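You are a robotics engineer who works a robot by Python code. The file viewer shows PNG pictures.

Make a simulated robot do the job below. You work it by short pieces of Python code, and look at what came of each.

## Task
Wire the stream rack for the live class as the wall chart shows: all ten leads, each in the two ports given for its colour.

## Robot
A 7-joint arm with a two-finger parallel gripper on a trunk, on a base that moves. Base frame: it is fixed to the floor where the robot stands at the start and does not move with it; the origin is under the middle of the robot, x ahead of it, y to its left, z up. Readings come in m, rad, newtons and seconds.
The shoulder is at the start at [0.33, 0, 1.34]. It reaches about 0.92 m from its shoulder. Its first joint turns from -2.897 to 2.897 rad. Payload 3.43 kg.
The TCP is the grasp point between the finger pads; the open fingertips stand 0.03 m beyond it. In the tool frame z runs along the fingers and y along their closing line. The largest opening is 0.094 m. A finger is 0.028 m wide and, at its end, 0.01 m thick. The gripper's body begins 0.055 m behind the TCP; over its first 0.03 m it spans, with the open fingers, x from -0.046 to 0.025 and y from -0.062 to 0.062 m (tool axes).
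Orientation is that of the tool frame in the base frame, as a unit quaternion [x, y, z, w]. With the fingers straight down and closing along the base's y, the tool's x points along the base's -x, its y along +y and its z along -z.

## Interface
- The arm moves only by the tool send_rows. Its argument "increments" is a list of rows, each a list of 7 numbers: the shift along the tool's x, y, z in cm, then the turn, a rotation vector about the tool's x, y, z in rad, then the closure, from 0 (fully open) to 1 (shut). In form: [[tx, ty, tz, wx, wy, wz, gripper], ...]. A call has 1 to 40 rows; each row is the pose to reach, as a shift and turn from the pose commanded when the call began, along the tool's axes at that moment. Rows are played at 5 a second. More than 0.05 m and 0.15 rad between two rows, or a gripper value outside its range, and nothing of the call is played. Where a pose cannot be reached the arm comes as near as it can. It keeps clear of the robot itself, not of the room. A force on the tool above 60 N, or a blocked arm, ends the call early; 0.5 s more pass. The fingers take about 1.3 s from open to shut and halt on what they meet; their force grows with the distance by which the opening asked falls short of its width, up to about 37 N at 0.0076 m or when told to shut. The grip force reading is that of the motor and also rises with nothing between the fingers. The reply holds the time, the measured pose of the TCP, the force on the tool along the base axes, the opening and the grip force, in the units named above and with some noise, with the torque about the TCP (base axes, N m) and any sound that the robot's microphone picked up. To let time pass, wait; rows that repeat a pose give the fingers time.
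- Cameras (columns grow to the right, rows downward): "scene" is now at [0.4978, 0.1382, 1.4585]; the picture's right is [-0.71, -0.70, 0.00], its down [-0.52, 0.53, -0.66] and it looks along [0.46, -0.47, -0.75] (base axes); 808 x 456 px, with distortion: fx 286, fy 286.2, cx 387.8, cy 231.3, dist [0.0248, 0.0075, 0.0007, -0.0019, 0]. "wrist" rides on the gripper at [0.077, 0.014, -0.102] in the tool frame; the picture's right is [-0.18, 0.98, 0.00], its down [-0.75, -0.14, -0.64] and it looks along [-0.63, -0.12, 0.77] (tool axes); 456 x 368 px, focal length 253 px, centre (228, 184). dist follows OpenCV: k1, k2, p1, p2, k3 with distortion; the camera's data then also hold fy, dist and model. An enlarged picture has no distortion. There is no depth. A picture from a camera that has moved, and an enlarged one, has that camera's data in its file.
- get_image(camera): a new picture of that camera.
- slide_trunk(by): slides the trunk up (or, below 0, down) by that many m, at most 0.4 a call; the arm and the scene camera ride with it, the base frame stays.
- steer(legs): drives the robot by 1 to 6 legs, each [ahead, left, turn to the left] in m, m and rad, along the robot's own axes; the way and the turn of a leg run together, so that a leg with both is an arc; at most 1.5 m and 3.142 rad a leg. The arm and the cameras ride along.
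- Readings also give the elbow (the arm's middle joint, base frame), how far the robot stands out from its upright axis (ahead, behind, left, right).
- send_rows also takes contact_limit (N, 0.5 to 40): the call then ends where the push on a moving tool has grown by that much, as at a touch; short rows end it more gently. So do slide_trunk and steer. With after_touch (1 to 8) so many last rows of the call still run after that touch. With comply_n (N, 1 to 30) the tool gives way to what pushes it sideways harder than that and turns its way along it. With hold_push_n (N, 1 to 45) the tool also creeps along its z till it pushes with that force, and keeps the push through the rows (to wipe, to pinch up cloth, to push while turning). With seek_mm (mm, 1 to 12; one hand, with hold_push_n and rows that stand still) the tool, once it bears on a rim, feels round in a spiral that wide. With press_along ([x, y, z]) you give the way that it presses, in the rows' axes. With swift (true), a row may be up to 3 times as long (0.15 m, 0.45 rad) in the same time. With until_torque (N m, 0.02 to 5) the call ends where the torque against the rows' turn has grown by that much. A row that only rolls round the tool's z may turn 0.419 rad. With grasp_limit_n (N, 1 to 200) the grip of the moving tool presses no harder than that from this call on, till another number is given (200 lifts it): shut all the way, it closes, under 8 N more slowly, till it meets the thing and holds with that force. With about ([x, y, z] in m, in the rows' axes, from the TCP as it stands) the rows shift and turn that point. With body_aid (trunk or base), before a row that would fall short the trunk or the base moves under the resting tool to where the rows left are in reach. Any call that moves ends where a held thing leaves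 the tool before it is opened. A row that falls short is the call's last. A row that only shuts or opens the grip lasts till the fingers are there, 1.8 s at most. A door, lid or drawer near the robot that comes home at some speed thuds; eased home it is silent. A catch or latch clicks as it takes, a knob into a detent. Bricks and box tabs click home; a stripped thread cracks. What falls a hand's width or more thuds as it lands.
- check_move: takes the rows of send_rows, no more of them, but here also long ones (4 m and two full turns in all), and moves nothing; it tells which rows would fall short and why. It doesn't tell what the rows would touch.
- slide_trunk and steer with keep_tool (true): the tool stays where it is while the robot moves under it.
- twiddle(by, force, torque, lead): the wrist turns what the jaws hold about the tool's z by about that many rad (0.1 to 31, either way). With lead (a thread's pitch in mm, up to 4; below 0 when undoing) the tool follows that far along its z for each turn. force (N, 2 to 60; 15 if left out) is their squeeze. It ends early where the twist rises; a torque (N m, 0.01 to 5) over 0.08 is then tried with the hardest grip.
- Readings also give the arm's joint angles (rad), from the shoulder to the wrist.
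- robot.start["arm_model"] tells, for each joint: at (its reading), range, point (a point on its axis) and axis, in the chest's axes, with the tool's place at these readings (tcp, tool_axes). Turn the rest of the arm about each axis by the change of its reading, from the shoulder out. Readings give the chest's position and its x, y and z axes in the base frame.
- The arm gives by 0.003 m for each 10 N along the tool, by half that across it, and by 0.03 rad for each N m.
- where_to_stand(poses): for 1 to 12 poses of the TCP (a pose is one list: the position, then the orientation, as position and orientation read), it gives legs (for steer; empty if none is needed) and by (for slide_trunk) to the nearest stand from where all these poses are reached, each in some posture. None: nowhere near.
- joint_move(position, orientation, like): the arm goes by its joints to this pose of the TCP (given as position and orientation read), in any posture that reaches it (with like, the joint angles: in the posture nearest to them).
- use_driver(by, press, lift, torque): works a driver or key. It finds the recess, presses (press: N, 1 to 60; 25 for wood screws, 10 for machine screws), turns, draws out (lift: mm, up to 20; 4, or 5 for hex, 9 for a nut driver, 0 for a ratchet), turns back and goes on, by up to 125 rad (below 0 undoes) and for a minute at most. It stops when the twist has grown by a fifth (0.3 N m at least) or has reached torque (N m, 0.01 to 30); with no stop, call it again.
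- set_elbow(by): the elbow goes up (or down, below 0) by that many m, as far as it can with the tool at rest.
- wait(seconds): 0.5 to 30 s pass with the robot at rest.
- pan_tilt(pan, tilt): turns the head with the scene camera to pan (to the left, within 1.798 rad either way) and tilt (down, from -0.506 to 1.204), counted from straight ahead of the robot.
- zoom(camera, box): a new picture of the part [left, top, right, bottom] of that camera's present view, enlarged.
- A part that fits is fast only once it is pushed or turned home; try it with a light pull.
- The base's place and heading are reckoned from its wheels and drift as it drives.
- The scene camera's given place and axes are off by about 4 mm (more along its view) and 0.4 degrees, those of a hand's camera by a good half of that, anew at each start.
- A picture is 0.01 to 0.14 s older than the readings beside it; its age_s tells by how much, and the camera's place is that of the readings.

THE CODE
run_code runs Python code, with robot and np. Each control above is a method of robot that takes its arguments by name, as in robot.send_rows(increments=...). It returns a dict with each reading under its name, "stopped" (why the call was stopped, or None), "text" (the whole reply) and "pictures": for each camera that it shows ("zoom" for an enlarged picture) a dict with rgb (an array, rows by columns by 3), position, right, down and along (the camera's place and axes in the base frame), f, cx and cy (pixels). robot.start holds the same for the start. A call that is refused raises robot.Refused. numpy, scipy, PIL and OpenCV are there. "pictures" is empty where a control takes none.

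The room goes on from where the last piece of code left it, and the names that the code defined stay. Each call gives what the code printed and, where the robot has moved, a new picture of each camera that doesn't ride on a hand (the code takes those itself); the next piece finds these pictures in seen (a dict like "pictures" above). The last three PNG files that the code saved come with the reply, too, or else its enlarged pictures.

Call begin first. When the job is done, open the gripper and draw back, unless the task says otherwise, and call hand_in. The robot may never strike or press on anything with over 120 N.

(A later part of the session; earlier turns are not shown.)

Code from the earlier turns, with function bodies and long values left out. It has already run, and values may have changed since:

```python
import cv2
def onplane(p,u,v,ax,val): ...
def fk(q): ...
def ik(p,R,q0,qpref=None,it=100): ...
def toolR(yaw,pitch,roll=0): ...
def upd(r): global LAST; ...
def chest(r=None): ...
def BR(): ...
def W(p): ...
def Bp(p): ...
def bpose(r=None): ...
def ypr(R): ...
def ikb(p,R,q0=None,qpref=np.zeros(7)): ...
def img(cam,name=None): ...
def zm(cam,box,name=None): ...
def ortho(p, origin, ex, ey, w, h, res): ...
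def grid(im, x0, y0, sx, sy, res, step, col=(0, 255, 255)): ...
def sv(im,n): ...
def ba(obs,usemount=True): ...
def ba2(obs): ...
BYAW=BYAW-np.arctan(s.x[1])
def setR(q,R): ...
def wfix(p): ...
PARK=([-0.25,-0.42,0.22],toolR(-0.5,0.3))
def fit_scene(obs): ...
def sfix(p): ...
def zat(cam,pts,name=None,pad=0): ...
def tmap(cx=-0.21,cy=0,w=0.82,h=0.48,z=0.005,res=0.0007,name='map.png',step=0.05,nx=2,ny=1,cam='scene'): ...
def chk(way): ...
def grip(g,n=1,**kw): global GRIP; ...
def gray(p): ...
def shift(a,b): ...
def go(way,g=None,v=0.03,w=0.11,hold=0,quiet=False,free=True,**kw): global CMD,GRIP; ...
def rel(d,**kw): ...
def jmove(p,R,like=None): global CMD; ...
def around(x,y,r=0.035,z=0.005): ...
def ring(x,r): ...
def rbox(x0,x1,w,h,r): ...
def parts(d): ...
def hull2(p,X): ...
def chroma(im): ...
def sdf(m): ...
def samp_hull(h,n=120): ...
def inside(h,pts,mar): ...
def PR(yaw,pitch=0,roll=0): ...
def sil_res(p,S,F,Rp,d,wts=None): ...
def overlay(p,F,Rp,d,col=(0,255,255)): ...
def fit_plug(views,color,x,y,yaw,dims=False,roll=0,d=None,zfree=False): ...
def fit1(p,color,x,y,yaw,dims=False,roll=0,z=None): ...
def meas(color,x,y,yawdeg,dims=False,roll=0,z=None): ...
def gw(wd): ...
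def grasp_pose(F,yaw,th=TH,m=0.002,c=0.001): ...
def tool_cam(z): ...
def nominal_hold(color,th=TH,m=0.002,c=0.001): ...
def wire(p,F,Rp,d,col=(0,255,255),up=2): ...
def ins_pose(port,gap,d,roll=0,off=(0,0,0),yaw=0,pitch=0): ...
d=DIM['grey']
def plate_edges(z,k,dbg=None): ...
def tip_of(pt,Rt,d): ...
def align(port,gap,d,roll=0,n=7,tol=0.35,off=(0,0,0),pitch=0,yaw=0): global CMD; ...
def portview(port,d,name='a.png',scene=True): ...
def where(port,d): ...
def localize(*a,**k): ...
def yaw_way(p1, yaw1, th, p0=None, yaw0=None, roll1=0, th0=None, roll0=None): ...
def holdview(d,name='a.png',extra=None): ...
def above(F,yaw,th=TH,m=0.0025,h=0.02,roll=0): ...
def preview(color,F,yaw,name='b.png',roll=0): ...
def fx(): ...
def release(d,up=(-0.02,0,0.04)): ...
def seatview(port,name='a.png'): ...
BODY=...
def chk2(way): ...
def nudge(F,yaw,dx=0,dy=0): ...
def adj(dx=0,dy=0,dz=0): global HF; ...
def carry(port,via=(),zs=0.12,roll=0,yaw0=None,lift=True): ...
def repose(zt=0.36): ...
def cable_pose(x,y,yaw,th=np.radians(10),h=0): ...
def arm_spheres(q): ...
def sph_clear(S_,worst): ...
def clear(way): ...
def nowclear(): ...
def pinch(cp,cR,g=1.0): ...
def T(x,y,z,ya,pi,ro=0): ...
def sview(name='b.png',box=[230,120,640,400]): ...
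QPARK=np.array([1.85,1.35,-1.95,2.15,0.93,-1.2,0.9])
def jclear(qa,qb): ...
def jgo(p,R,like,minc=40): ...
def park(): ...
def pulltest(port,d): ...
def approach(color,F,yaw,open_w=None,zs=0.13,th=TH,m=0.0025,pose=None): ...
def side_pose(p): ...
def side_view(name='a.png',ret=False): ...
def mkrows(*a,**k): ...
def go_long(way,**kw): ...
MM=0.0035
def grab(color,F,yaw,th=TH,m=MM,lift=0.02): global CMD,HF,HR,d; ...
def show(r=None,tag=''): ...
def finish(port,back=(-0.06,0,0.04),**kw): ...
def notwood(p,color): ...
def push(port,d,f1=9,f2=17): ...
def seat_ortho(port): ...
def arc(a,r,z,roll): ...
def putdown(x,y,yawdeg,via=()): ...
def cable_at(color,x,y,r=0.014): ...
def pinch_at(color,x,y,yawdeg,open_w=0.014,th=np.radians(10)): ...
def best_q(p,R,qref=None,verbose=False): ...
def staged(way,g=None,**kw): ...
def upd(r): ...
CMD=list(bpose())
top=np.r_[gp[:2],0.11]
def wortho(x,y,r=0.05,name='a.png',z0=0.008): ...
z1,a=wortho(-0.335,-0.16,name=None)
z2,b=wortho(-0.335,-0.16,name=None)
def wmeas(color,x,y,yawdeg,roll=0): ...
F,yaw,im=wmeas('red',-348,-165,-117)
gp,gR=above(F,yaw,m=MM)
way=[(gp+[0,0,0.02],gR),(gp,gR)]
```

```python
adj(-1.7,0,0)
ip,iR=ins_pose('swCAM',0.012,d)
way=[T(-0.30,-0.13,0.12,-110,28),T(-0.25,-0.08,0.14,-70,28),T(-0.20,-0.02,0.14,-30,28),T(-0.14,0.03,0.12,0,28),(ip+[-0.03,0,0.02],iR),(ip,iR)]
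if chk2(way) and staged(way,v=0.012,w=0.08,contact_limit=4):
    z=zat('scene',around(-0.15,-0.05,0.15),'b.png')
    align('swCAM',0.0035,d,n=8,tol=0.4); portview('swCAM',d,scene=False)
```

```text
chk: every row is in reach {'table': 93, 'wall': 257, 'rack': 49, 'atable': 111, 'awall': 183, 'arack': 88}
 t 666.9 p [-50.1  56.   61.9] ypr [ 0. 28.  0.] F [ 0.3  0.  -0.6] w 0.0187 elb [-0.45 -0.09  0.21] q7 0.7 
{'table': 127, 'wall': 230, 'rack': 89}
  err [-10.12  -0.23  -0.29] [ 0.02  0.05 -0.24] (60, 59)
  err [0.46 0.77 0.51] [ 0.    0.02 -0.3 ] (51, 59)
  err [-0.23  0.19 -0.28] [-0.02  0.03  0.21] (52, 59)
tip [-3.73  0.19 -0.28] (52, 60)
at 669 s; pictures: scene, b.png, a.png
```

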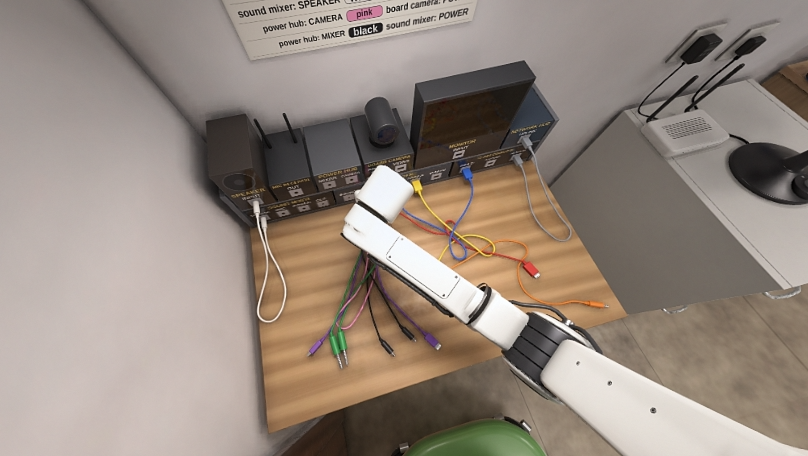

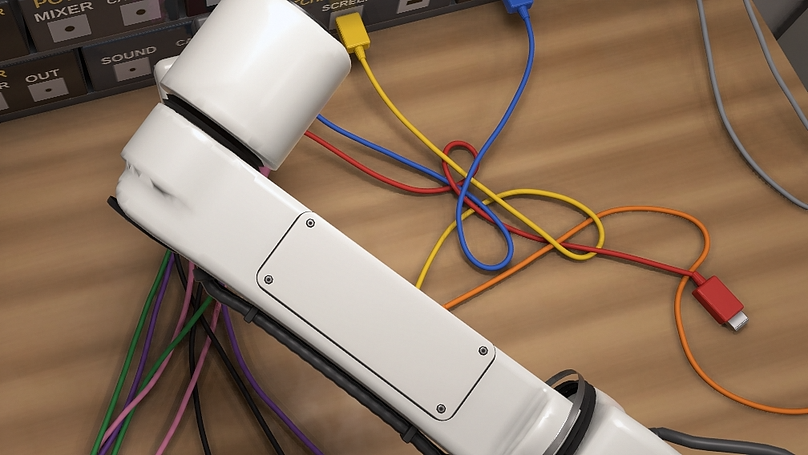

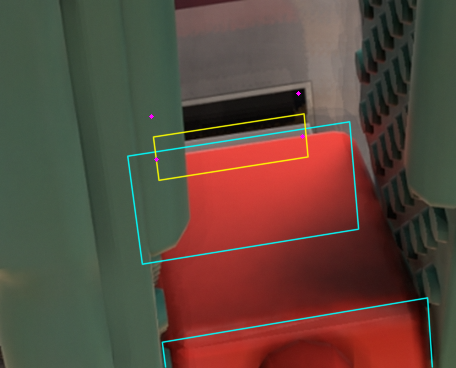

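```python
finish('swCAM')
```

```text
tip [-3.73  0.19 -0.28] [-0.2 28.   0. ] (52, 60)
 t 673.0 p [-33.5  56.5  61.9] ypr [-0. 28.  0.] F [-2.6  0.1  0. ] w 0.0187 elb [-0.43 -0.1   0.21] q7 0.7 STOP
  tip [3.39 0.27 0.31] [-0.2 27.9  0.1] (58, 59)
 t 677.6 p [-27.9  56.   61. ] ypr [-0. 28. -0.] F [-3.3 -0.7  0.5] w 0.0187 elb [-0.42 -0.1   0.22] q7 0.7 STOP
   >> heard: snap
  tip [8.29 0.4  0.22] [-0.1 27.5 -0.2] (60, 58)
snap True depth 8.3 of 9.0
  tip [8.26 0.37 0.33] [-0.  28.1  0.1] (61, 59)
  tip [8.28 0.38 0.32] [ 0.1 28.4  0.2] (61, 59)
pull [2.8 1.5 0.3] moved 0.02
 t 680.5 p [-30.4  55.1  61.3] ypr [ 0. 28.  0.] F [ 1.3  0.6 -0.2] w 0.0279 elb [-0.42 -0.1   0.22] q7 0.7 
jgo [ 1.87  1.37 -1.93  2.15  0.96 -1.2   0.89] 0.0 {'table': 103, 'wall': 224, 'rack': -4, 'ymin': -481}
not moved
at 683 s; pictures: scene
```

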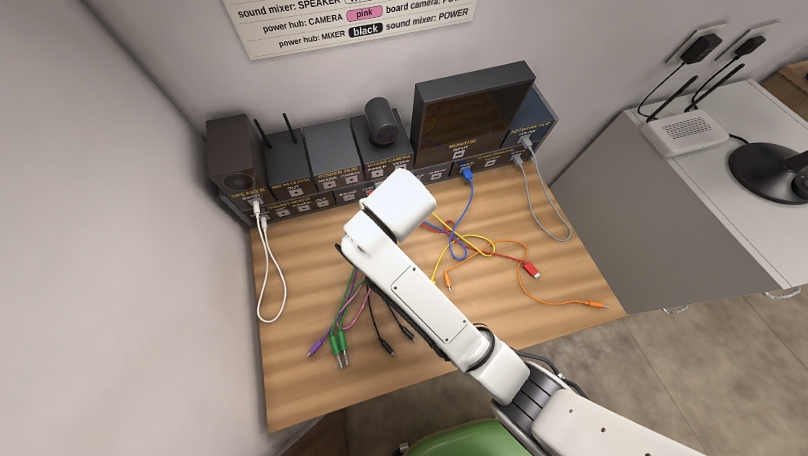

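```python
def park():
    if jgo(*PARK,QPARK): return True
    way=[T(-0.2,-0.2,0.17,-10,25),PARK]
    return chk2(way) and staged(way) and jgo(*PARK,QPARK)
if park(): tmap(res=0.0009); sv(seat_ortho('swCAM'),'a.png')
```

```text
jgo [ 1.87  1.37 -1.93  2.15  0.96 -1.2   0.89] 0.0 {'table': 103, 'wall': 224, 'rack': -4, 'ymin': -481}
not moved
chk: every row is in reach {'table': 178, 'wall': 291, 'rack': 121, 'atable': 111, 'awall': 252, 'arack': 173}
 t 687.3 p [-248.2 -421.3  218. ] ypr [-29.  17.   0.] F [-0.4  0.4 -0.1] w 0.0279 elb [-0.5  -0.19  0.22] q7 -0.0 
{'table': 142, 'wall': 498, 'rack': 272}
jgo [ 1.88  1.37 -1.93  2.16  0.96 -1.2   0.89] 0.0 {'table': 142, 'wall': 498, 'rack': 120, 'ymin': -486}
 t 690.4 p [-250.5 -421.   221.1] ypr [-29.  17.  -0.] F [ 0.4 -0.8  0.3] w 0.0279 elb [-0.64 -0.4   0.46] q7 0.9
at 690 s; pictures: scene, map.png, a.png
```

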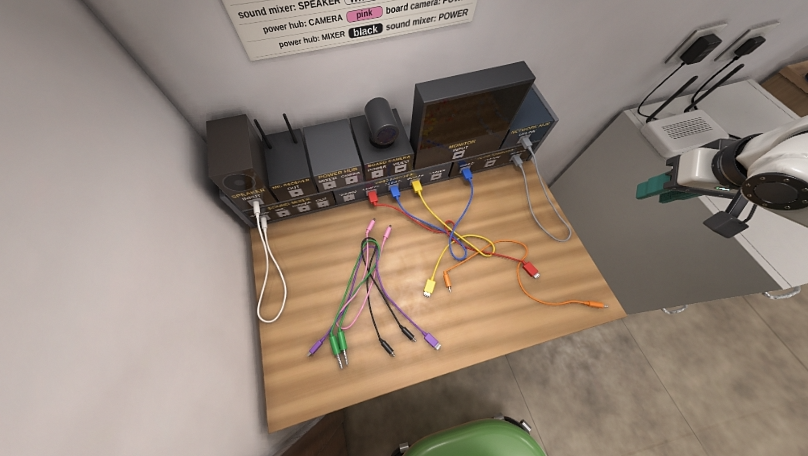

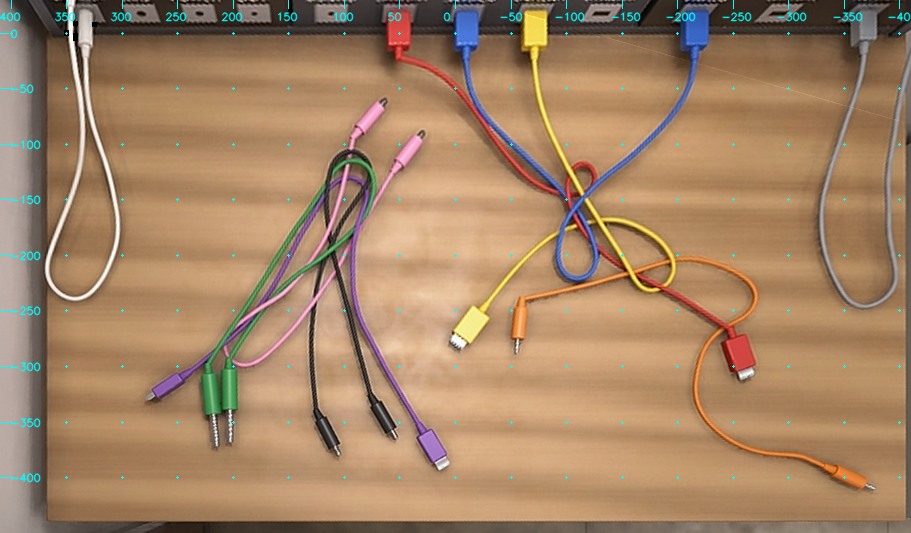

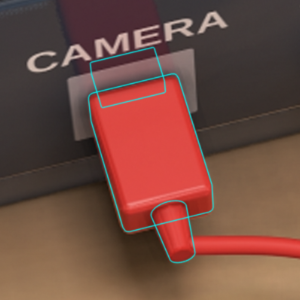

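```python
_nw3=notwood
def notwood(p,color):
    if color=='orange':
        g=cv2.GaussianBlur(p['rgb'].astype(np.float32),(0,0),0.8)+2; return (g[...,0]>1.55*g[...,1])&(g[...,1]>1.5*g[...,2])
    return _nw3(p,color)
if pinch_at('orange',-0.207,-0.232,-110):
    y_=np.degrees(ypr(CMD[1])[0])
    way=[(CMD[0]+[0,0,0.012],CMD[1]),T(-0.22,-0.29,0.055,y_,10),T(-0.235,-0.35,0.06,y_,10)]
    if chk2(way): go_long(way,v=0.008,hold=2,contact_limit=4)
    z=zat('scene',around(-0.22,-0.19,0.13),'a.png')
```

```text
cable -206.5 -232.1 -107
jgo [ 1.45  1.08 -2.01  2.12  0.84 -1.65  2.65] 0.0 {'table': 90, 'wall': 490, 'rack': 132, 'ymin': -479}
 t 693.1 p [-205.6 -233.6  129.8] ypr [-107.   10.    0.] F [ 0.1  0.2 -0.3] w 0.0279 elb [-0.5  -0.36  0.35] q7 2.6 
chk: every row is in reach {'table': 93, 'wall': 499, 'rack': 132, 'atable': 196, 'awall': 487, 'arack': 138}
 t 694.8 p [-206.  -235.2   51.3] ypr [-107.   10.    0.] F [-0.3  0.  -0.1] w 0.0136 elb [-0.5  -0.34  0.33] q7 2.6 
 t 698.5 p [-207.  -235.1   32.6] ypr [-107.   10.    0.] F [-0.7 -0.4  1.3] w 0.0136 elb [-0.5  -0.33  0.32] q7 2.6 STOP
touch at 0.6 mm
 t 699.2 p [-207.  -234.9   32.6] ypr [-107.   10.    0.] F [-0.5  0.2  1.1] w 0.0027 elb [-0.5  -0.33  0.32] q7 2.6 
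chk: every row is in reach {'table': 75, 'wall': 499, 'rack': 133, 'atable': 178, 'awall': 487, 'arack': 139}
 t 705.0 p [-233.2 -350.1   59.1] ypr [-107.   10.    0.] F [-0.1  0.4 -0.1] w 0.0027 elb [-0.54 -0.36  0.36] q7 2.3
at 705 s; pictures: scene, b.png, a.png
```

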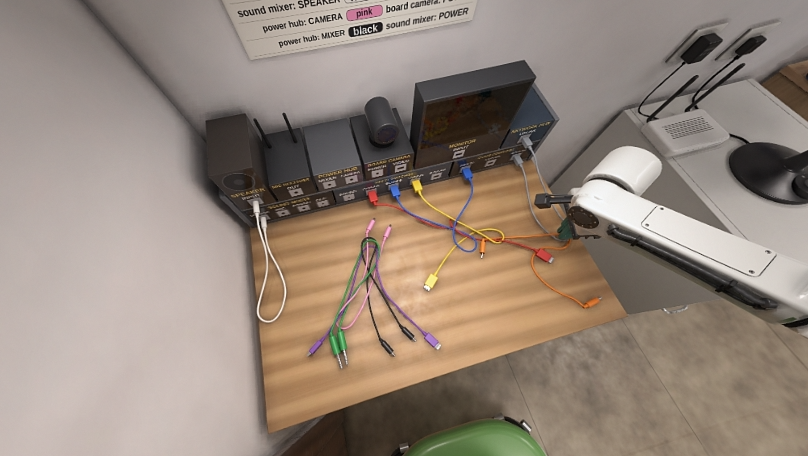

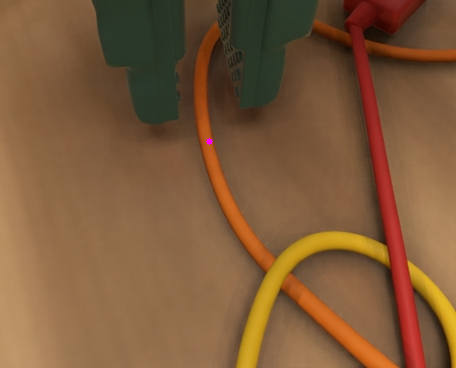

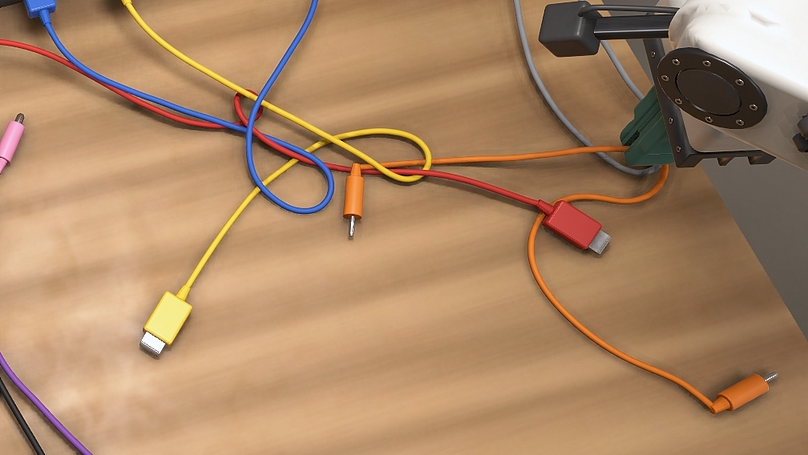

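```python
way=[T(-0.245,-0.42,0.065,y_,10)]
if chk2(way): go_long(way,v=0.005,hold=2,contact_limit=3)
z=zat('scene',around(-0.22,-0.22,0.12),'a.png')
```

```text
chk: every row is in reach {'table': 102, 'wall': 624, 'rack': 162, 'atable': 204, 'awall': 603, 'arack': 168}
 t 708.6 p [-243.6 -418.4   63. ] ypr [-107.   10.    0.] F [-0.2 -0.3  0. ] w 0.0026 elb [-0.56 -0.38  0.38] q7 2.2
at 709 s; pictures: scene, a.png
```

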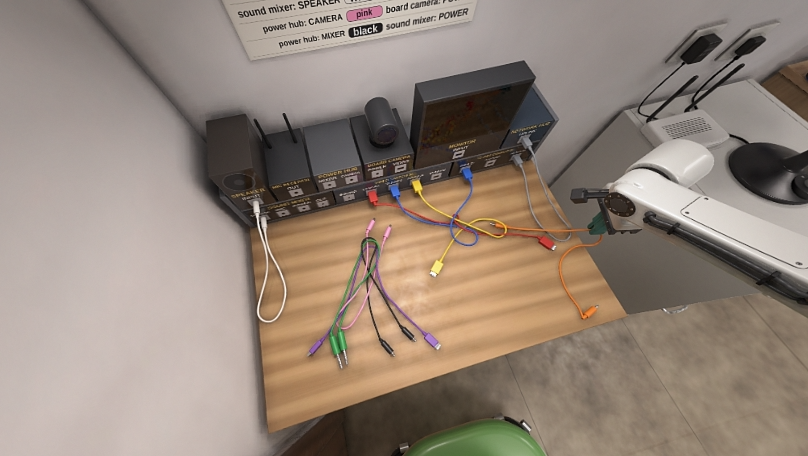

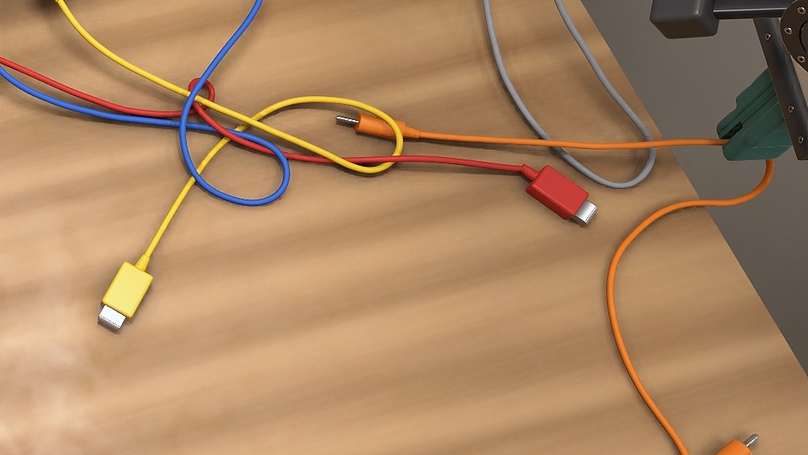

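```python
way=[T(-0.25,-0.48,0.07,y_,10),T(-0.26,-0.45,0.17,y_,10),T(-0.28,-0.38,0.26,y_,10),T(-0.33,-0.22,0.26,-100,10)]
if chk2(way): go_long(way,v=0.008,hold=4,contact_limit=3)
z=zat('scene',around(-0.3,-0.2,0.15),'a.png')
```

```text
chk: every row is in reach {'table': 106, 'wall': 480, 'rack': 171, 'atable': 208, 'awall': 513, 'arack': 179}
 t 725.4 p [-313.1 -273.6  258.6] ypr [-102.   10.   -0.] F [-0.9 -0.4 -0.3] w 0.0026 elb [-0.61 -0.37  0.37] q7 2.4 STOP
   >> out of reach, approached as far as the arm can: row 30 (row 30: joint 4, 6 at its end (1 is at the shoulder); short by 0.007 m and 0.0 rad)
at 725 s; pictures: scene, a.png
```

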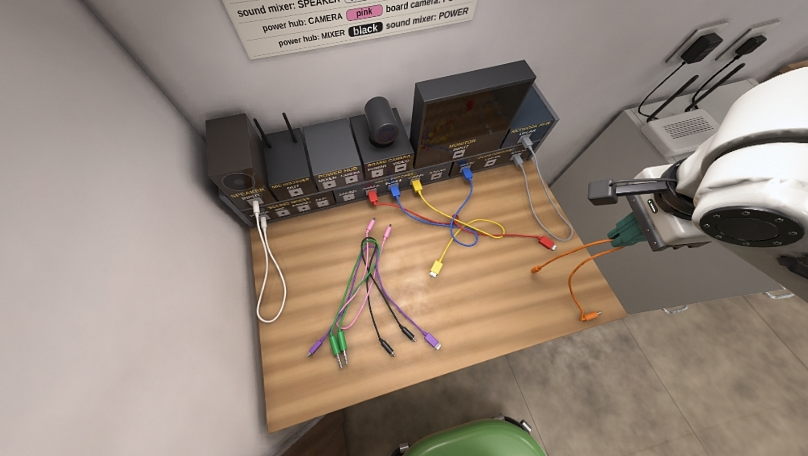

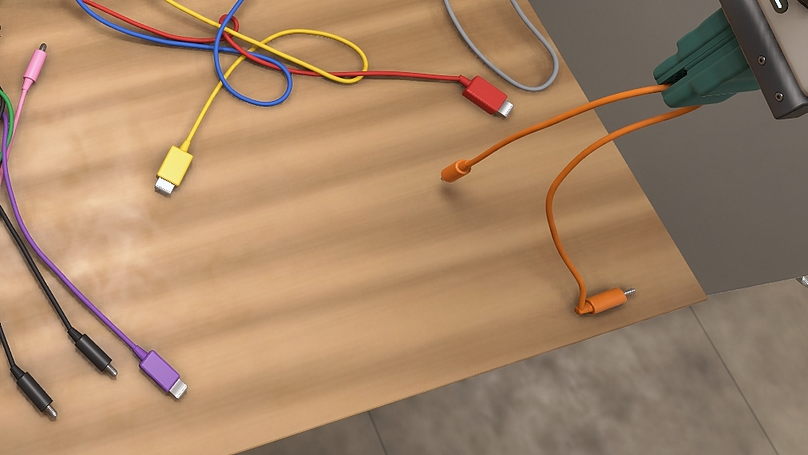

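```python
way=[T(-0.315,-0.26,0.21,-100,10),T(-0.32,-0.26,0.12,-100,10),T(-0.325,-0.28,0.04,-100,10)]
if chk2(way):
    go_long(way,v=0.008,hold=2); grip(gw(0.018)); rel([0,0,0.08],v=0.012,quiet=True)
    park(); tmap(res=0.0009)
```

```text
chk: every row is in reach {'table': 81, 'wall': 520, 'rack': 240, 'atable': 183, 'awall': 506, 'arack': 257}
 t 734.1 p [-324.8 -278.8   42.3] ypr [-100.   10.   -0.] F [ 0.3  0.1 -0.4] w 0.0026 elb [-0.63 -0.34  0.34] q7 2.3 
 t 734.9 p [-324.5 -280.5   42.2] ypr [-100.   10.   -0.] F [-0.2  0.   0.1] w 0.0176 elb [-0.63 -0.34  0.34] q7 2.3 
jgo [ 1.87  1.37 -1.93  2.16  0.96 -1.2   0.89] 0.0 {'table': 82, 'wall': 527, 'rack': 221, 'ymin': -482}
 t 739.2 p [-249.2 -420.2  218.8] ypr [-29.  17.   0.] F [ 0.5  0.5 -0.1] w 0.0176 elb [-0.64 -0.4   0.46] q7 0.9
at 739 s; pictures: scene, map.png
```

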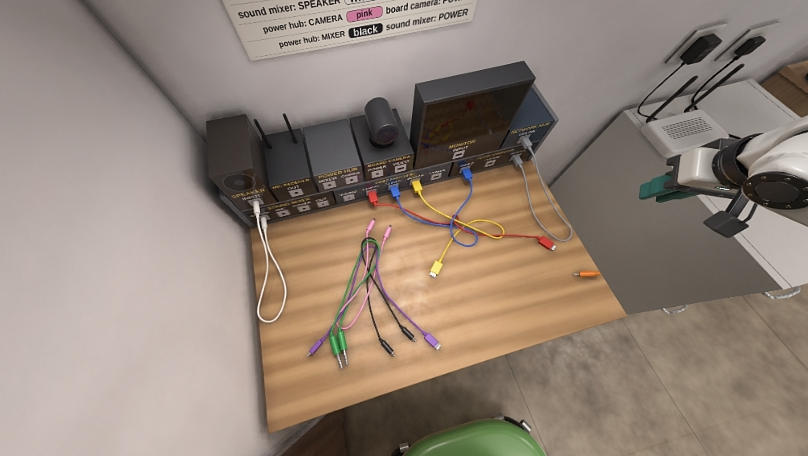

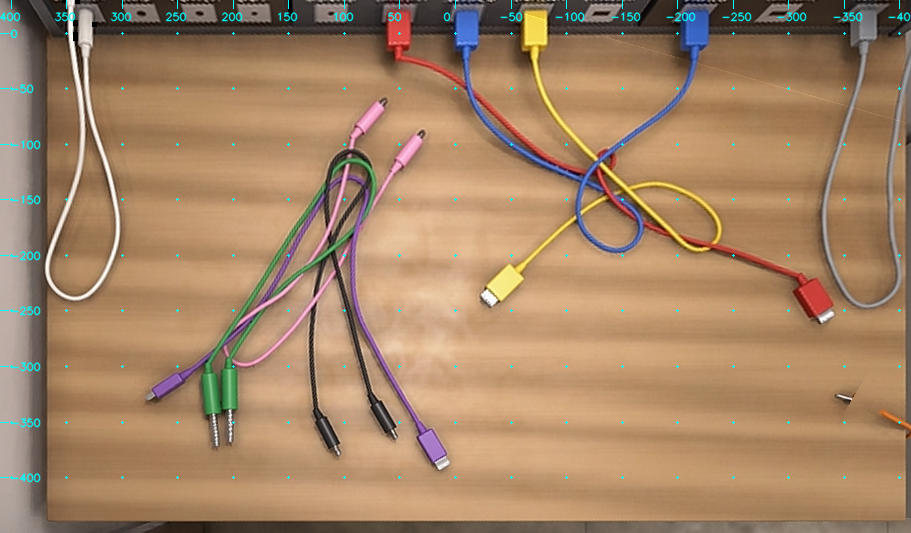

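```python
r=upd(robot.wait(seconds=2)); show()
r=upd(robot.pan_tilt(pan=-0.9,tilt=1.1))
s_=sfix(img('scene'))
w=wfix(img('wrist')); sv(w['rgb'][::-1,::-1],'a.png')
```

```text
t 742.3 p [-249.3 -420.1  218.8] ypr [-29.  17.   0.] F [ 0.2 -0.   0. ] w 0.0176 elb [-0.64 -0.4   0.46] q7 0.9 
   >> heard: thud, thud
at 744 s; pictures: scene, a.png
```

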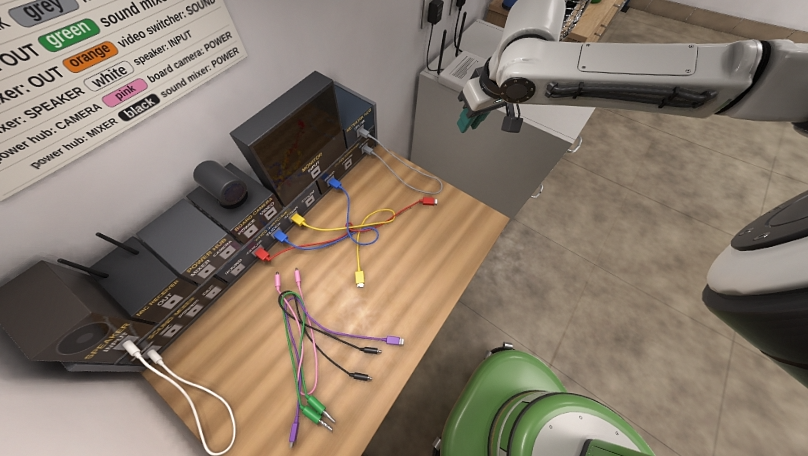

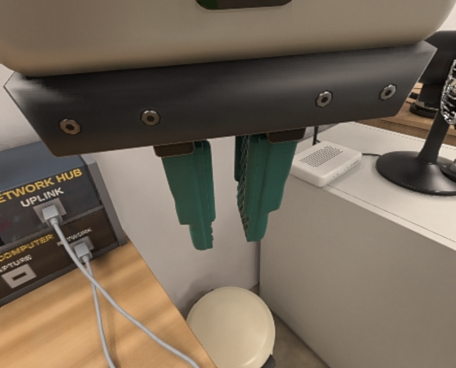

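```python
way=[T(-0.33,-0.52,0.16,0,-12)]
if chk2(way): go_long(way,v=0.02,hold=3)
w=wfix(img('wrist')); sv(cv2.resize(w['rgb'][::-1,::-1],None,fx=2,fy=2,interpolation=cv2.INTER_CUBIC),'a.png')
```

```text
chk: every row is in reach {'table': 226, 'wall': 735, 'rack': 232, 'atable': 311, 'awall': 686, 'arack': 262}
 t 746.0 p [-331.8 -520.7  161. ] ypr [  0. -12.   0.] F [-0.  -0.4 -0.1] w 0.0176 elb [-0.59 -0.42  0.5 ] q7 -0.0
at 746 s; pictures: scene, a.png
```

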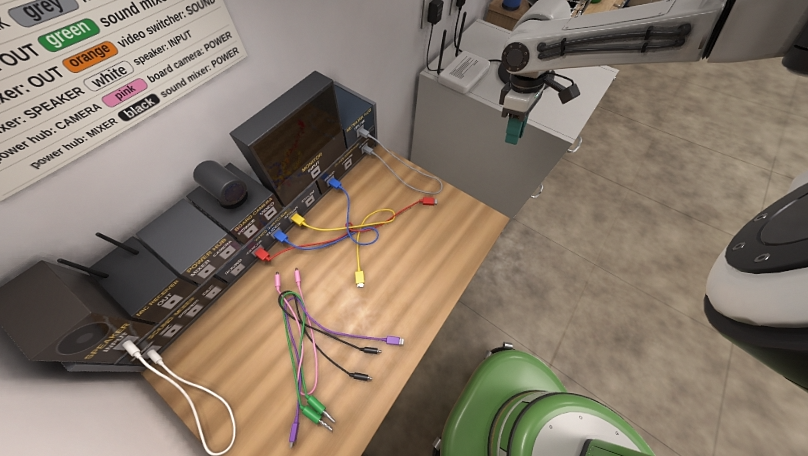

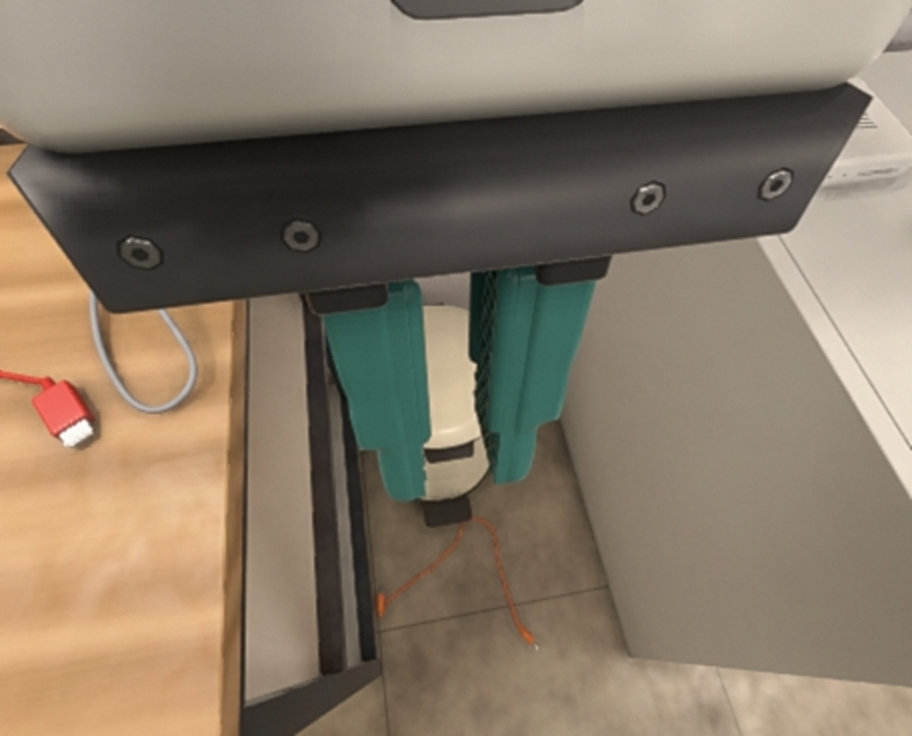

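```python
def pix(u,v): return 456-u/2,368-v/2
FZ=-0.78
for n_,uv in dict(plugR=(527,637),plugL=(381,603),bend=(478,518),mid=(505,580),cab_front=(632,656),cab_back=(563,420),cab_fr=(900,686),leg=(382,672),pedal=(448,522)).items(): print(n_,onplane(w,*pix(*uv),2,FZ))
z=wfix(zm('wrist',[170,30,290,130])); sv(cv2.resize(z['rgb'][::-1,::-1],None,fx=1.5,fy=1.5),'a.png')
print(Bp(np.r_[LAST['robot x, y, heading'][:2],0]),LAST['robot x, y, heading'][2]-BYAW,LAST['stands out'],LAST['trunk travel left (down, up)'])
r=upd(robot.pan_tilt(pan=-1.6,tilt=1.1))
```

```text
plugR [-0.4167 -0.6738 -0.78  ]
plugL [-0.3129 -0.4148 -0.78  ]
bend [-0.19   -0.6264 -0.78  ]
mid [-0.3142 -0.6551 -0.78  ]
cab_front [-0.4806 -0.8569 -0.78  ]
cab_back [-0.0101 -0.8585 -0.78  ]
cab_fr [-0.6131 -1.3261 -0.78  ]
leg [-0.4246 -0.4046 -0.78  ]
pedal [-0.1874 -0.5646 -0.78  ]
[-0.8859 -0.042  -0.78  ] -0.026702729096783798 [0.658, 0.45, 0.32, 0.512] [-0.535, 0.075]
at 747 s; pictures: scene, a.png
```

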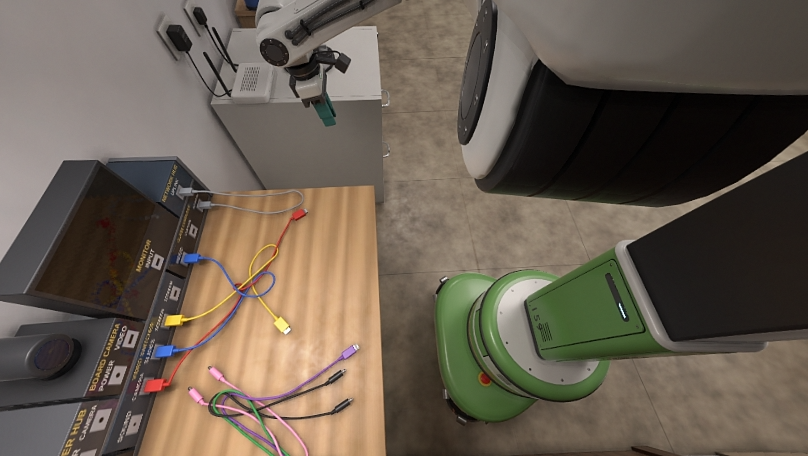

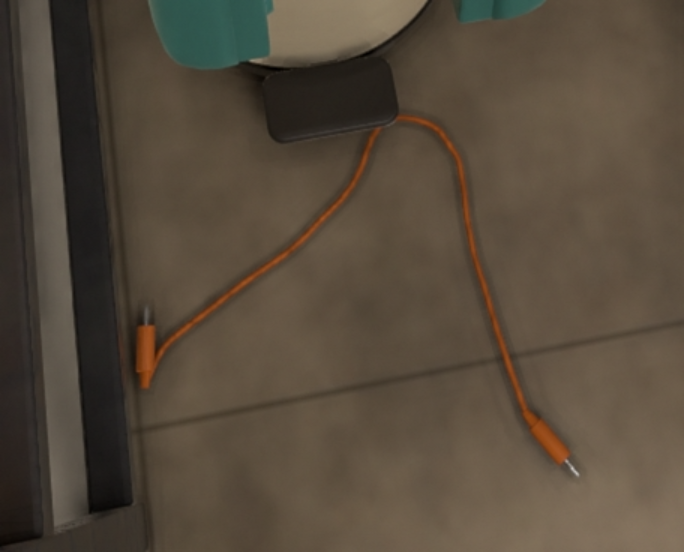

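```python
BASE0=list(LAST['robot x, y, heading']); print(BASE0)
way=[T(-0.28,-0.35,0.18,0,15),T(-0.22,-0.12,0.17,0,25)]
if chk2(way) and staged(way):
    r=upd(robot.steer(legs=[[-0.13,0,0]])); print(r['stopped'],r['robot x, y, heading'],r['stands out'])
    r=upd(robot.steer(legs=[[0,-0.585,0]])); print(r['stopped'],r['robot x, y, heading'])
    CMD=list(bpose()); show(); print(Bp(chest()[0]))
    r=upd(robot.pan_tilt(pan=-0.5,tilt=1.2))
```

```text
[0.3662, -0.0752, -0.141]
chk: every row is in reach {'table': 205, 'wall': 432, 'rack': 215, 'atable': 268, 'awall': 416, 'arack': 255}
 t 751.1 p [-220.1 -118.4  167.9] ypr [-0. 25. -0.] F [-0.6  0.   0.5] w 0.0176 elb [-0.57 -0.33  0.31] q7 0.9 
{'table': 268, 'wall': 413, 'rack': 255}
None [0.2371, -0.0506, -0.141] [0.693, 0.451, 0.319, 0.359]
None [0.1528, -0.6356, -0.142]
 t 755.9 p [-367.1 -700.5  168.7] ypr [-0. 25. -0.] F [-0.5 -0.5 -0.1] w 0.0176 elb [-0.72 -0.91  0.31] q7 0.9 
[-0.7029 -0.6315  0.5596]
at 758 s; pictures: scene
```

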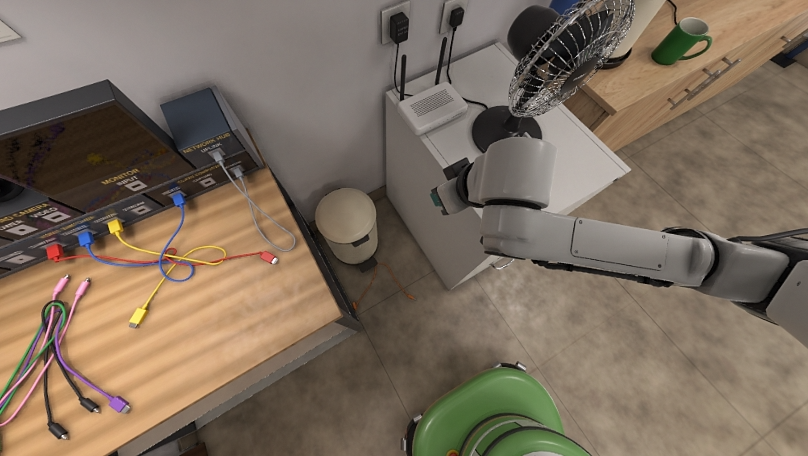

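```python
s_=sfix(img('scene'))
for n_,uv,z_ in [('plugR',(412,297),FZ),('cab_front',(450,290),FZ),('cab_back',(387,199),FZ),('benchcorner',(342,317),0),('leg',(361,331),FZ),('base',(470,382),FZ+0.25)]: print(n_,onplane(s_,*uv,2,z_))
z=sfix(zm('scene',[335,245,445,320])); o=ortho(z,[-0.31,-0.58,FZ+0.003],[0,-1,0],[-1,0,0],0.42,0.36,0.0006); sv(grid(o,-0.58,-0.31,-1,-1,0.0006,0.05),'a.png')
c,C=chest()
for dz,pz in [(0,0.0),(0,-0.21),(-0.535,-0.745)]:
    p=np.array([-0.34,-0.66,pz]); R=toolR(0.1,np.radians(18))
    q,e,P=ik(C.T@(W(p)-c-[0,0,dz]),C.T@BR()@R,[0,0.2,0,1.2,0,-1.0,0],np.zeros(7)); print(dz,pz,np.round(q,2),round(e,4),np.round(Bp(P[3]@C.T+c+[0,0,dz]),3),np.round(Bp(P[5]@C.T+c+[0,0,dz]),3))
```

```text
plugR [-0.4174 -0.6828 -0.78  ]
cab_front [-0.4832 -0.8643 -0.78  ]
cab_back [ 0.113  -0.8483 -0.78  ]
benchcorner [-0.4428 -0.4129  0.    ]
leg [-0.4296 -0.3919 -0.78  ]
base [-0.8028 -0.6682 -0.53  ]
0 0.0 [-0.08 -0.2  -0.04  1.9  -0.   -1.39 -0.01] 0.0 [-0.739 -0.631  0.189] [-0.403 -0.666  0.195]
0 -0.21 [-0.1  -0.01 -0.03  1.03  0.   -0.71 -0.  ] 0.0 [-0.669 -0.627  0.189] [-0.403 -0.666 -0.015]
-0.535 -0.745 [-0.1  -0.01 -0.03  1.03  0.   -0.71 -0.  ] 0.0 [-0.669 -0.627 -0.346] [-0.403 -0.666 -0.55 ]
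at 758 s; pictures: a.png
```

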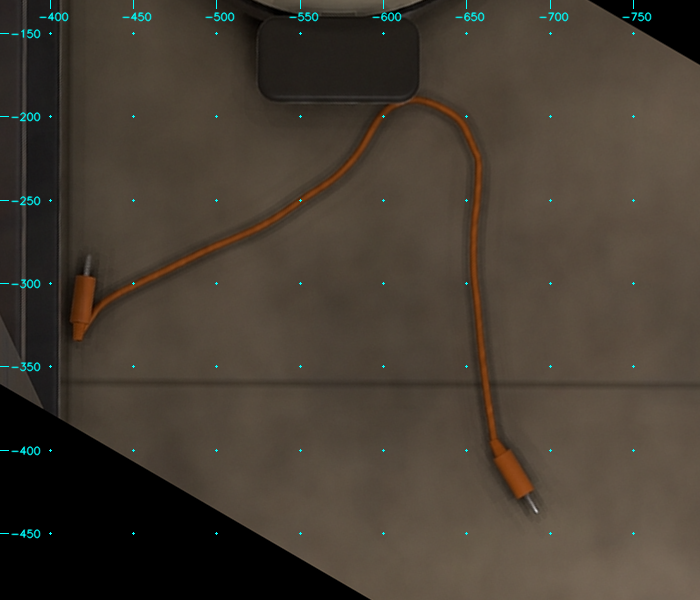

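```python
BOXES=dict(cab=([-0.53,-1.35,-0.8],[0.13,-0.85,0.02]),fan=([-0.40,-1.35,0],[0.13,-0.87,0.5]),bench=([-0.443,-0.413,-0.8],[0.13,0.37,0.005]),bin=([-0.19,-0.68,-0.8],[0.13,-0.44,-0.45]))
def boxclear(S_,w_):
    for X,r_ in S_:
        for k,(lo,hi) in BOXES.items():
            w_[k]=min(w_.get(k,9),np.linalg.norm(np.maximum(np.maximum(np.array(lo)-X,X-np.array(hi)),0))-r_)
def allspheres(q):
    c,C=chest(); pp,RR,P,Ax=fk(q); p=Bp(C@pp+c); R=BR().T@C@RR
    return [(p+R@np.array(c_),r_) for c_,r_ in BODY+[((0,0,0.015),0.025)]]+arm_spheres(q)
def gclear(qb=None):
    w_={}; qa=np.array(LAST['joint angles'])
    for s_ in np.linspace(0,1,25 if qb is not None else 1): boxclear(allspheres(qa if qb is None else qa*(1-s_)+qb*s_),w_)
    return {k:round(v*1000) for k,v in w_.items()}
p=np.array([-0.33,-0.65,0.06]); R=toolR(0.1,np.radians(22))
go((p,R)); print(gclear(),LAST['joint angles'])
qm=ikb(p,R,[1.7,0.2,-2.0,2.0,0.1,-1.5,0.3],None)[0]
q,e,P=ikb(p,R,[0,-0.1,0,2.0,0,-1.5,0],np.zeros(7)); print(np.round(qm,2),np.round(q,2),e,gclear(qm),gclear(q))
```

```text
t 759.5 p [-329.3 -649.8   60.9] ypr [ 6. 22. -0.] F [-0.7  0.  -0.6] w 0.0176 elb [-0.67 -0.87  0.27] q7 0.9 
{'cab': 158, 'fan': 145, 'bench': 201, 'bin': 489} [1.515, 0.766, -2.32, 2.115, 0.244, -1.285, 0.862]
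[ 1.91  0.43 -2.37  2.09  0.14 -1.41  0.44] [-0.11 -0.19 -0.04  2.06 -0.02 -1.49  0.02] 1.4205105480414176e-16 {'cab': 154, 'fan': 144, 'bench': 198, 'bin': 485} {'cab': 155, 'fan': 134, 'bench': 175, 'bin': 489}
at 760 s; pictures: scene
```

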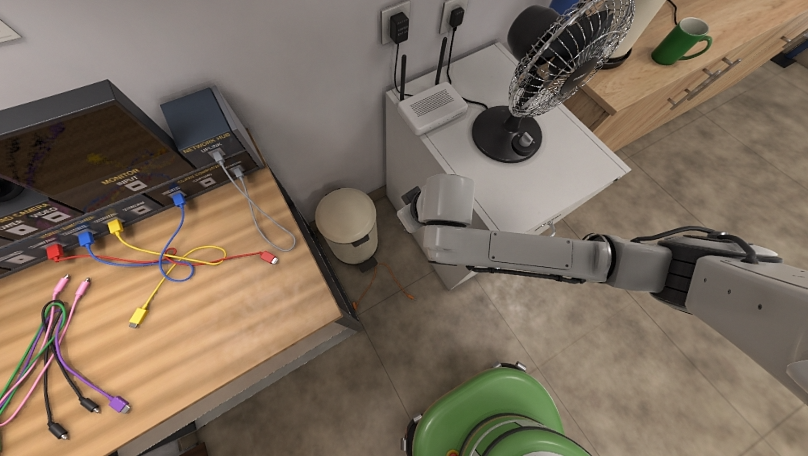

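```python
jmove(p,R,q); print(gclear())
for dz in (-0.25,-0.25):
    r=upd(robot.slide_trunk(by=dz,contact_limit=8)); CMD=list(bpose()); show(); print(gclear(),r['trunk travel left (down, up)'],r['stands out'],Bp(chest()[0]))
    if r['stopped']: break
```

```text
t 764.6 p [-330.9 -650.2   60.8] ypr [ 6. 22.  0.] F [ 0.1 -0.4  0.2] w 0.0176 elb [-0.74 -0.63  0.19] q7 0.0 
{'cab': 156, 'fan': 143, 'bench': 202, 'bin': 489}
 t 780.7 p [-329.4 -649.2 -190.6] ypr [ 6. 22.  0.] F [ 0.7  0.3 -0.5] w 0.0176 elb [-0.74 -0.63 -0.06] q7 0.0 
{'cab': 124, 'fan': 154, 'bench': 131, 'bin': 255} [-0.285, 0.325] [0.729, 0.45, 0.308, 0.328] [-0.7033 -0.6308  0.3106]
 t 796.8 p [-329.3 -650.8 -439.9] ypr [ 6. 22.  0.] F [ 0.6 -0.1  0.6] w 0.0176 elb [-0.74 -0.63 -0.31] q7 0.0 
{'cab': 125, 'fan': 268, 'bench': 130, 'bin': 109} [-0.035, 0.575] [0.73, 0.45, 0.308, 0.328] [-0.7032 -0.6303  0.0635]
at 797 s; pictures: scene
```

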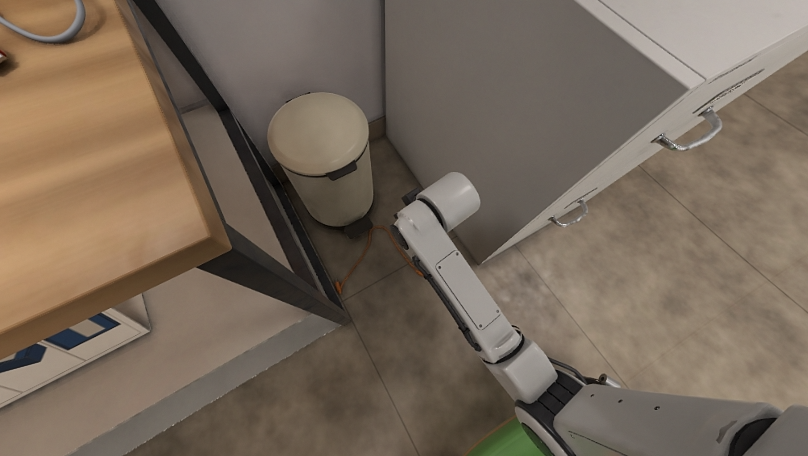

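```python
r=upd(robot.slide_trunk(by=-0.025,contact_limit=8)); CMD=list(bpose())
th=np.radians(15); cp,cR=cable_pose(-0.335,-0.657,0.1,th); cp[2]+=FZ
way=[(cp+[0,0,0.2],cR),(cp+[0,0,0.11],cR),(cp+[0,0,0.04],cR)]
print(robot.check_move(increments=mkrows(way+[(cp,cR)],start=CMD))['text'])
for wp in way:
    r=go(wp,v=0.012,g=gw(0.03),contact_limit=6,hold=2); c=gclear(); print(c)
    if r['stopped'] or min(c.values())<50: break
z=zat('wrist',around(-0.335,-0.657,0.05,FZ)); o=ortho(z,[-0.335,-0.657,FZ+0.002],[0,-1,0],[-1,0,0],0.1,0.1,0.00025); sv(grid(o,-0.657,-0.335,-1,-1,0.00025,0.01),'a.png')
```

```text
every row is in reach
 t 802.7 p [-334.  -655.1 -546.1] ypr [ 6. 15.  0.] F [-0.1  0.1  0.1] w 0.0296 elb [-0.72 -0.63 -0.34] q7 -0.0 
{'cab': 119, 'fan': 346, 'bench': 135, 'bin': 115}
 t 807.0 p [-335.9 -656.4 -638.9] ypr [ 6. 15.  0.] F [0.2 0.1 0. ] w 0.0296 elb [-0.71 -0.63 -0.33] q7 -0.0 
{'cab': 118, 'fan': 426, 'bench': 136, 'bin': 116}
 t 810.4 p [-334.8 -654.8 -707.2] ypr [ 6. 15. -0.] F [ 0.1 -0.2 -0.2] w 0.0296 elb [-0.67 -0.63 -0.33] q7 0.0 
{'cab': 119, 'fan': 415, 'bench': 134, 'bin': 116}
at 810 s; pictures: scene, a.png
```

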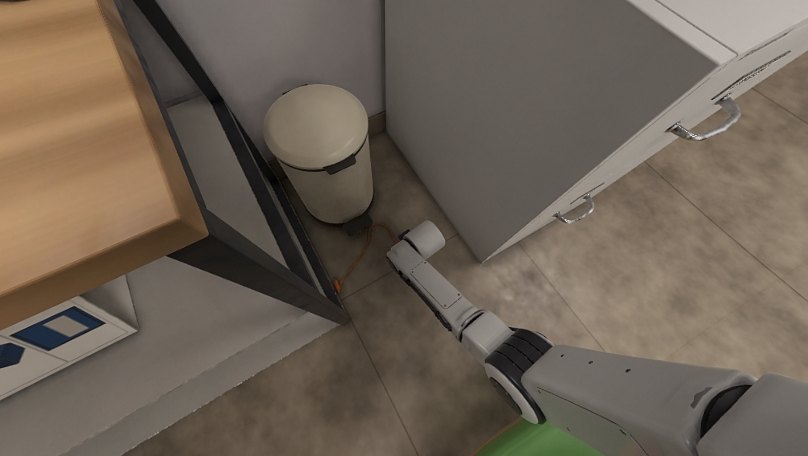

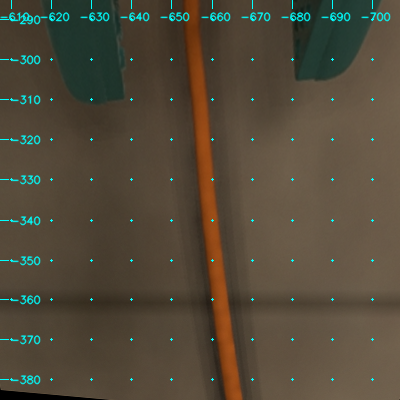

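```python
cp,cR=cable_pose(-0.335,-0.6587,0.1,th); cp[2]+=FZ
go((cp+[0,0,0.015],cR),v=0.006,contact_limit=4,g=gw(0.02),hold=2,quiet=True)
r=go((cp-[0,0,0.008],cR),v=0.0008,contact_limit=2.2); print((bpose()[0]-cp)*1000)
if r['stopped']:
    grip(1.0)
    if LAST['gripper_width']>0.0015:
        go([(CMD[0]+[0,0,0.02],cR),(CMD[0]+[-0.07,0,0.04],cR),(CMD[0]+[-0.09,0.01,0.12],cR)],v=0.008,contact_limit=4,hold=2); print(gclear())
w=img('wrist'); sv(w['rgb'][::-1,::-1],'a.png')
```

```text
t 816.9 p [-335.2 -657.1 -747.5] ypr [ 6. 15. -0.] F [0.8 0.7 0. ] w 0.0198 elb [-0.64 -0.62 -0.33] q7 0.0 STOP
[-0.0856  0.4973 -0.1012]
 t 817.9 p [-335.3 -657.  -747.5] ypr [ 6. 15. -0.] F [-0.3  0.1  1.5] w 0.0023 elb [-0.64 -0.62 -0.33] q7 0.0 
 t 825.5 p [-426.5 -647.8 -628.2] ypr [ 5. 15. -0.] F [-0.1  0.2 -0. ] w 0.0023 elb [-0.8  -0.63 -0.32] q7 0.1 
{'cab': 128, 'fan': 429, 'bench': 132, 'bin': 207}
at 826 s; pictures: scene, a.png
```

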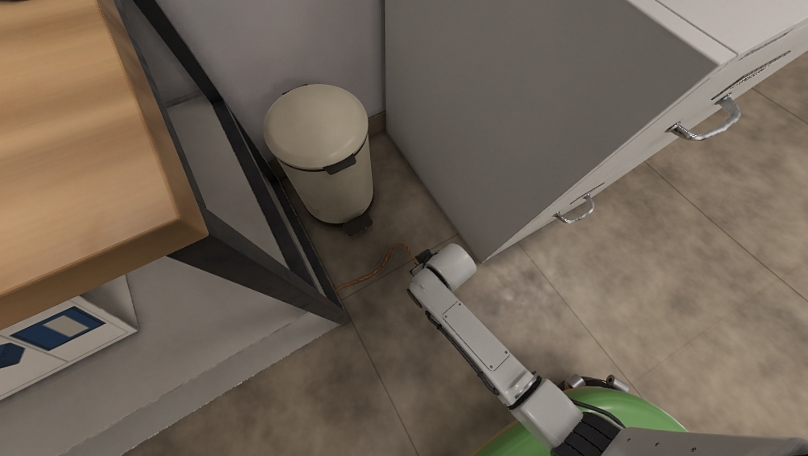

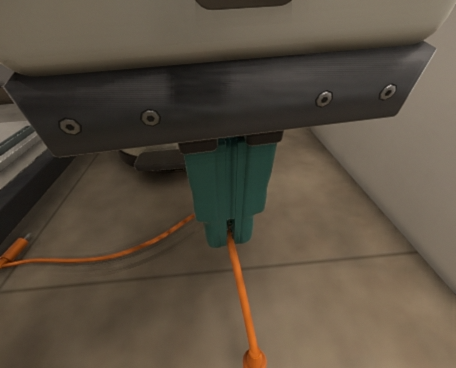

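```python
go(T(-0.37,-0.64,-0.52,5,20),v=0.012,contact_limit=4); print(gclear())
for dz in (0.26,0.265):
    r=upd(robot.slide_trunk(by=dz,contact_limit=6)); CMD=list(bpose()); show(); print(gclear(),r['trunk travel left (down, up)'])
    if r['stopped']: break
```

```text
t 830.8 p [-370.7 -638.8 -521.1] ypr [ 5. 20. -0.] F [ 0.4 -0.3 -0.5] w 0.0022 elb [-0.78 -0.63 -0.33] q7 0.1 
{'cab': 134, 'fan': 339, 'bench': 120, 'bin': 149}
 t 847.5 p [-369.2 -640.1 -260.7] ypr [ 5. 20. -0.] F [ 0.4  0.9 -0.5] w 0.0022 elb [-0.78 -0.63 -0.07] q7 0.1 
{'cab': 135, 'fan': 179, 'bench': 120, 'bin': 223} [-0.272, 0.338]
 t 864.6 p [-368.2 -640.6    3.9] ypr [ 5. 20. -0.] F [-0.1  0.4 -0.6] w 0.0021 elb [-0.78 -0.63  0.2 ] q7 0.1 
{'cab': 142, 'fan': 155, 'bench': 168, 'bin': 449} [-0.537, 0.073]
at 865 s; pictures: scene
```

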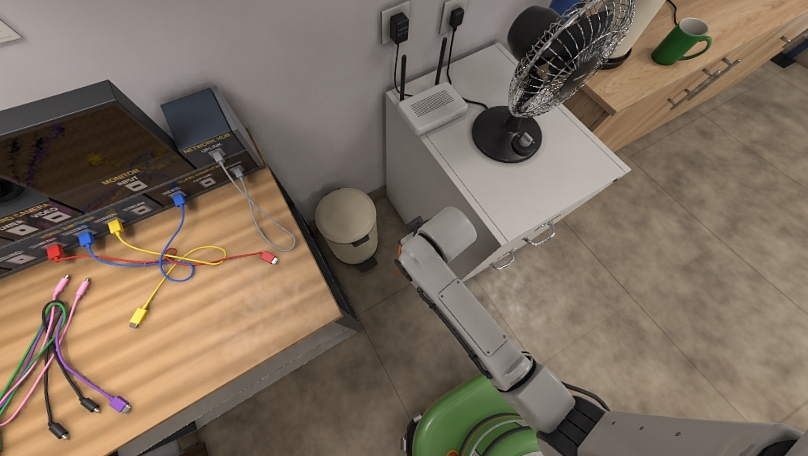

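```python
way=[T(-0.27,-0.64,0.15,0,40),T(-0.22,-0.64,0.35,0,62),T(-0.20,-0.64,0.535,0,80)]
print(robot.check_move(increments=mkrows(way,start=CMD))['text'])
for wp in way:
    r=go(wp,v=0.012,w=0.06,hold=2); c=gclear(); print(c)
    if r['stopped'] or min(c.values())<50: break
r=upd(robot.pan_tilt(pan=-0.25,tilt=1.15))
```

```text
every row is in reach
 t 868.1 p [-271. -641.  151.] ypr [ 0. 40.  0.] F [ 0.2 -0.2 -0.1] w 0.0021 elb [-0.72 -0.63  0.19] q7 0.2 
{'cab': 216, 'fan': 156, 'bench': 241, 'bin': 571}
 t 872.4 p [-221.5 -640.7  351.1] ypr [-0. 62.  0.] F [-0.1  0.   0.1] w 0.0021 elb [-0.63 -0.62  0.2 ] q7 0.1 
{'cab': 225, 'fan': 156, 'bench': 257, 'bin': 700}
 t 876.0 p [-202.4 -639.8  534.7] ypr [ 0. 80.  0.] F [-0.3 -0.  -0.3] w 0.0021 elb [-0.5  -0.61  0.25] q7 0.1 
{'cab': 251, 'fan': 162, 'bench': 240, 'bin': 685}
at 877 s; pictures: scene
```

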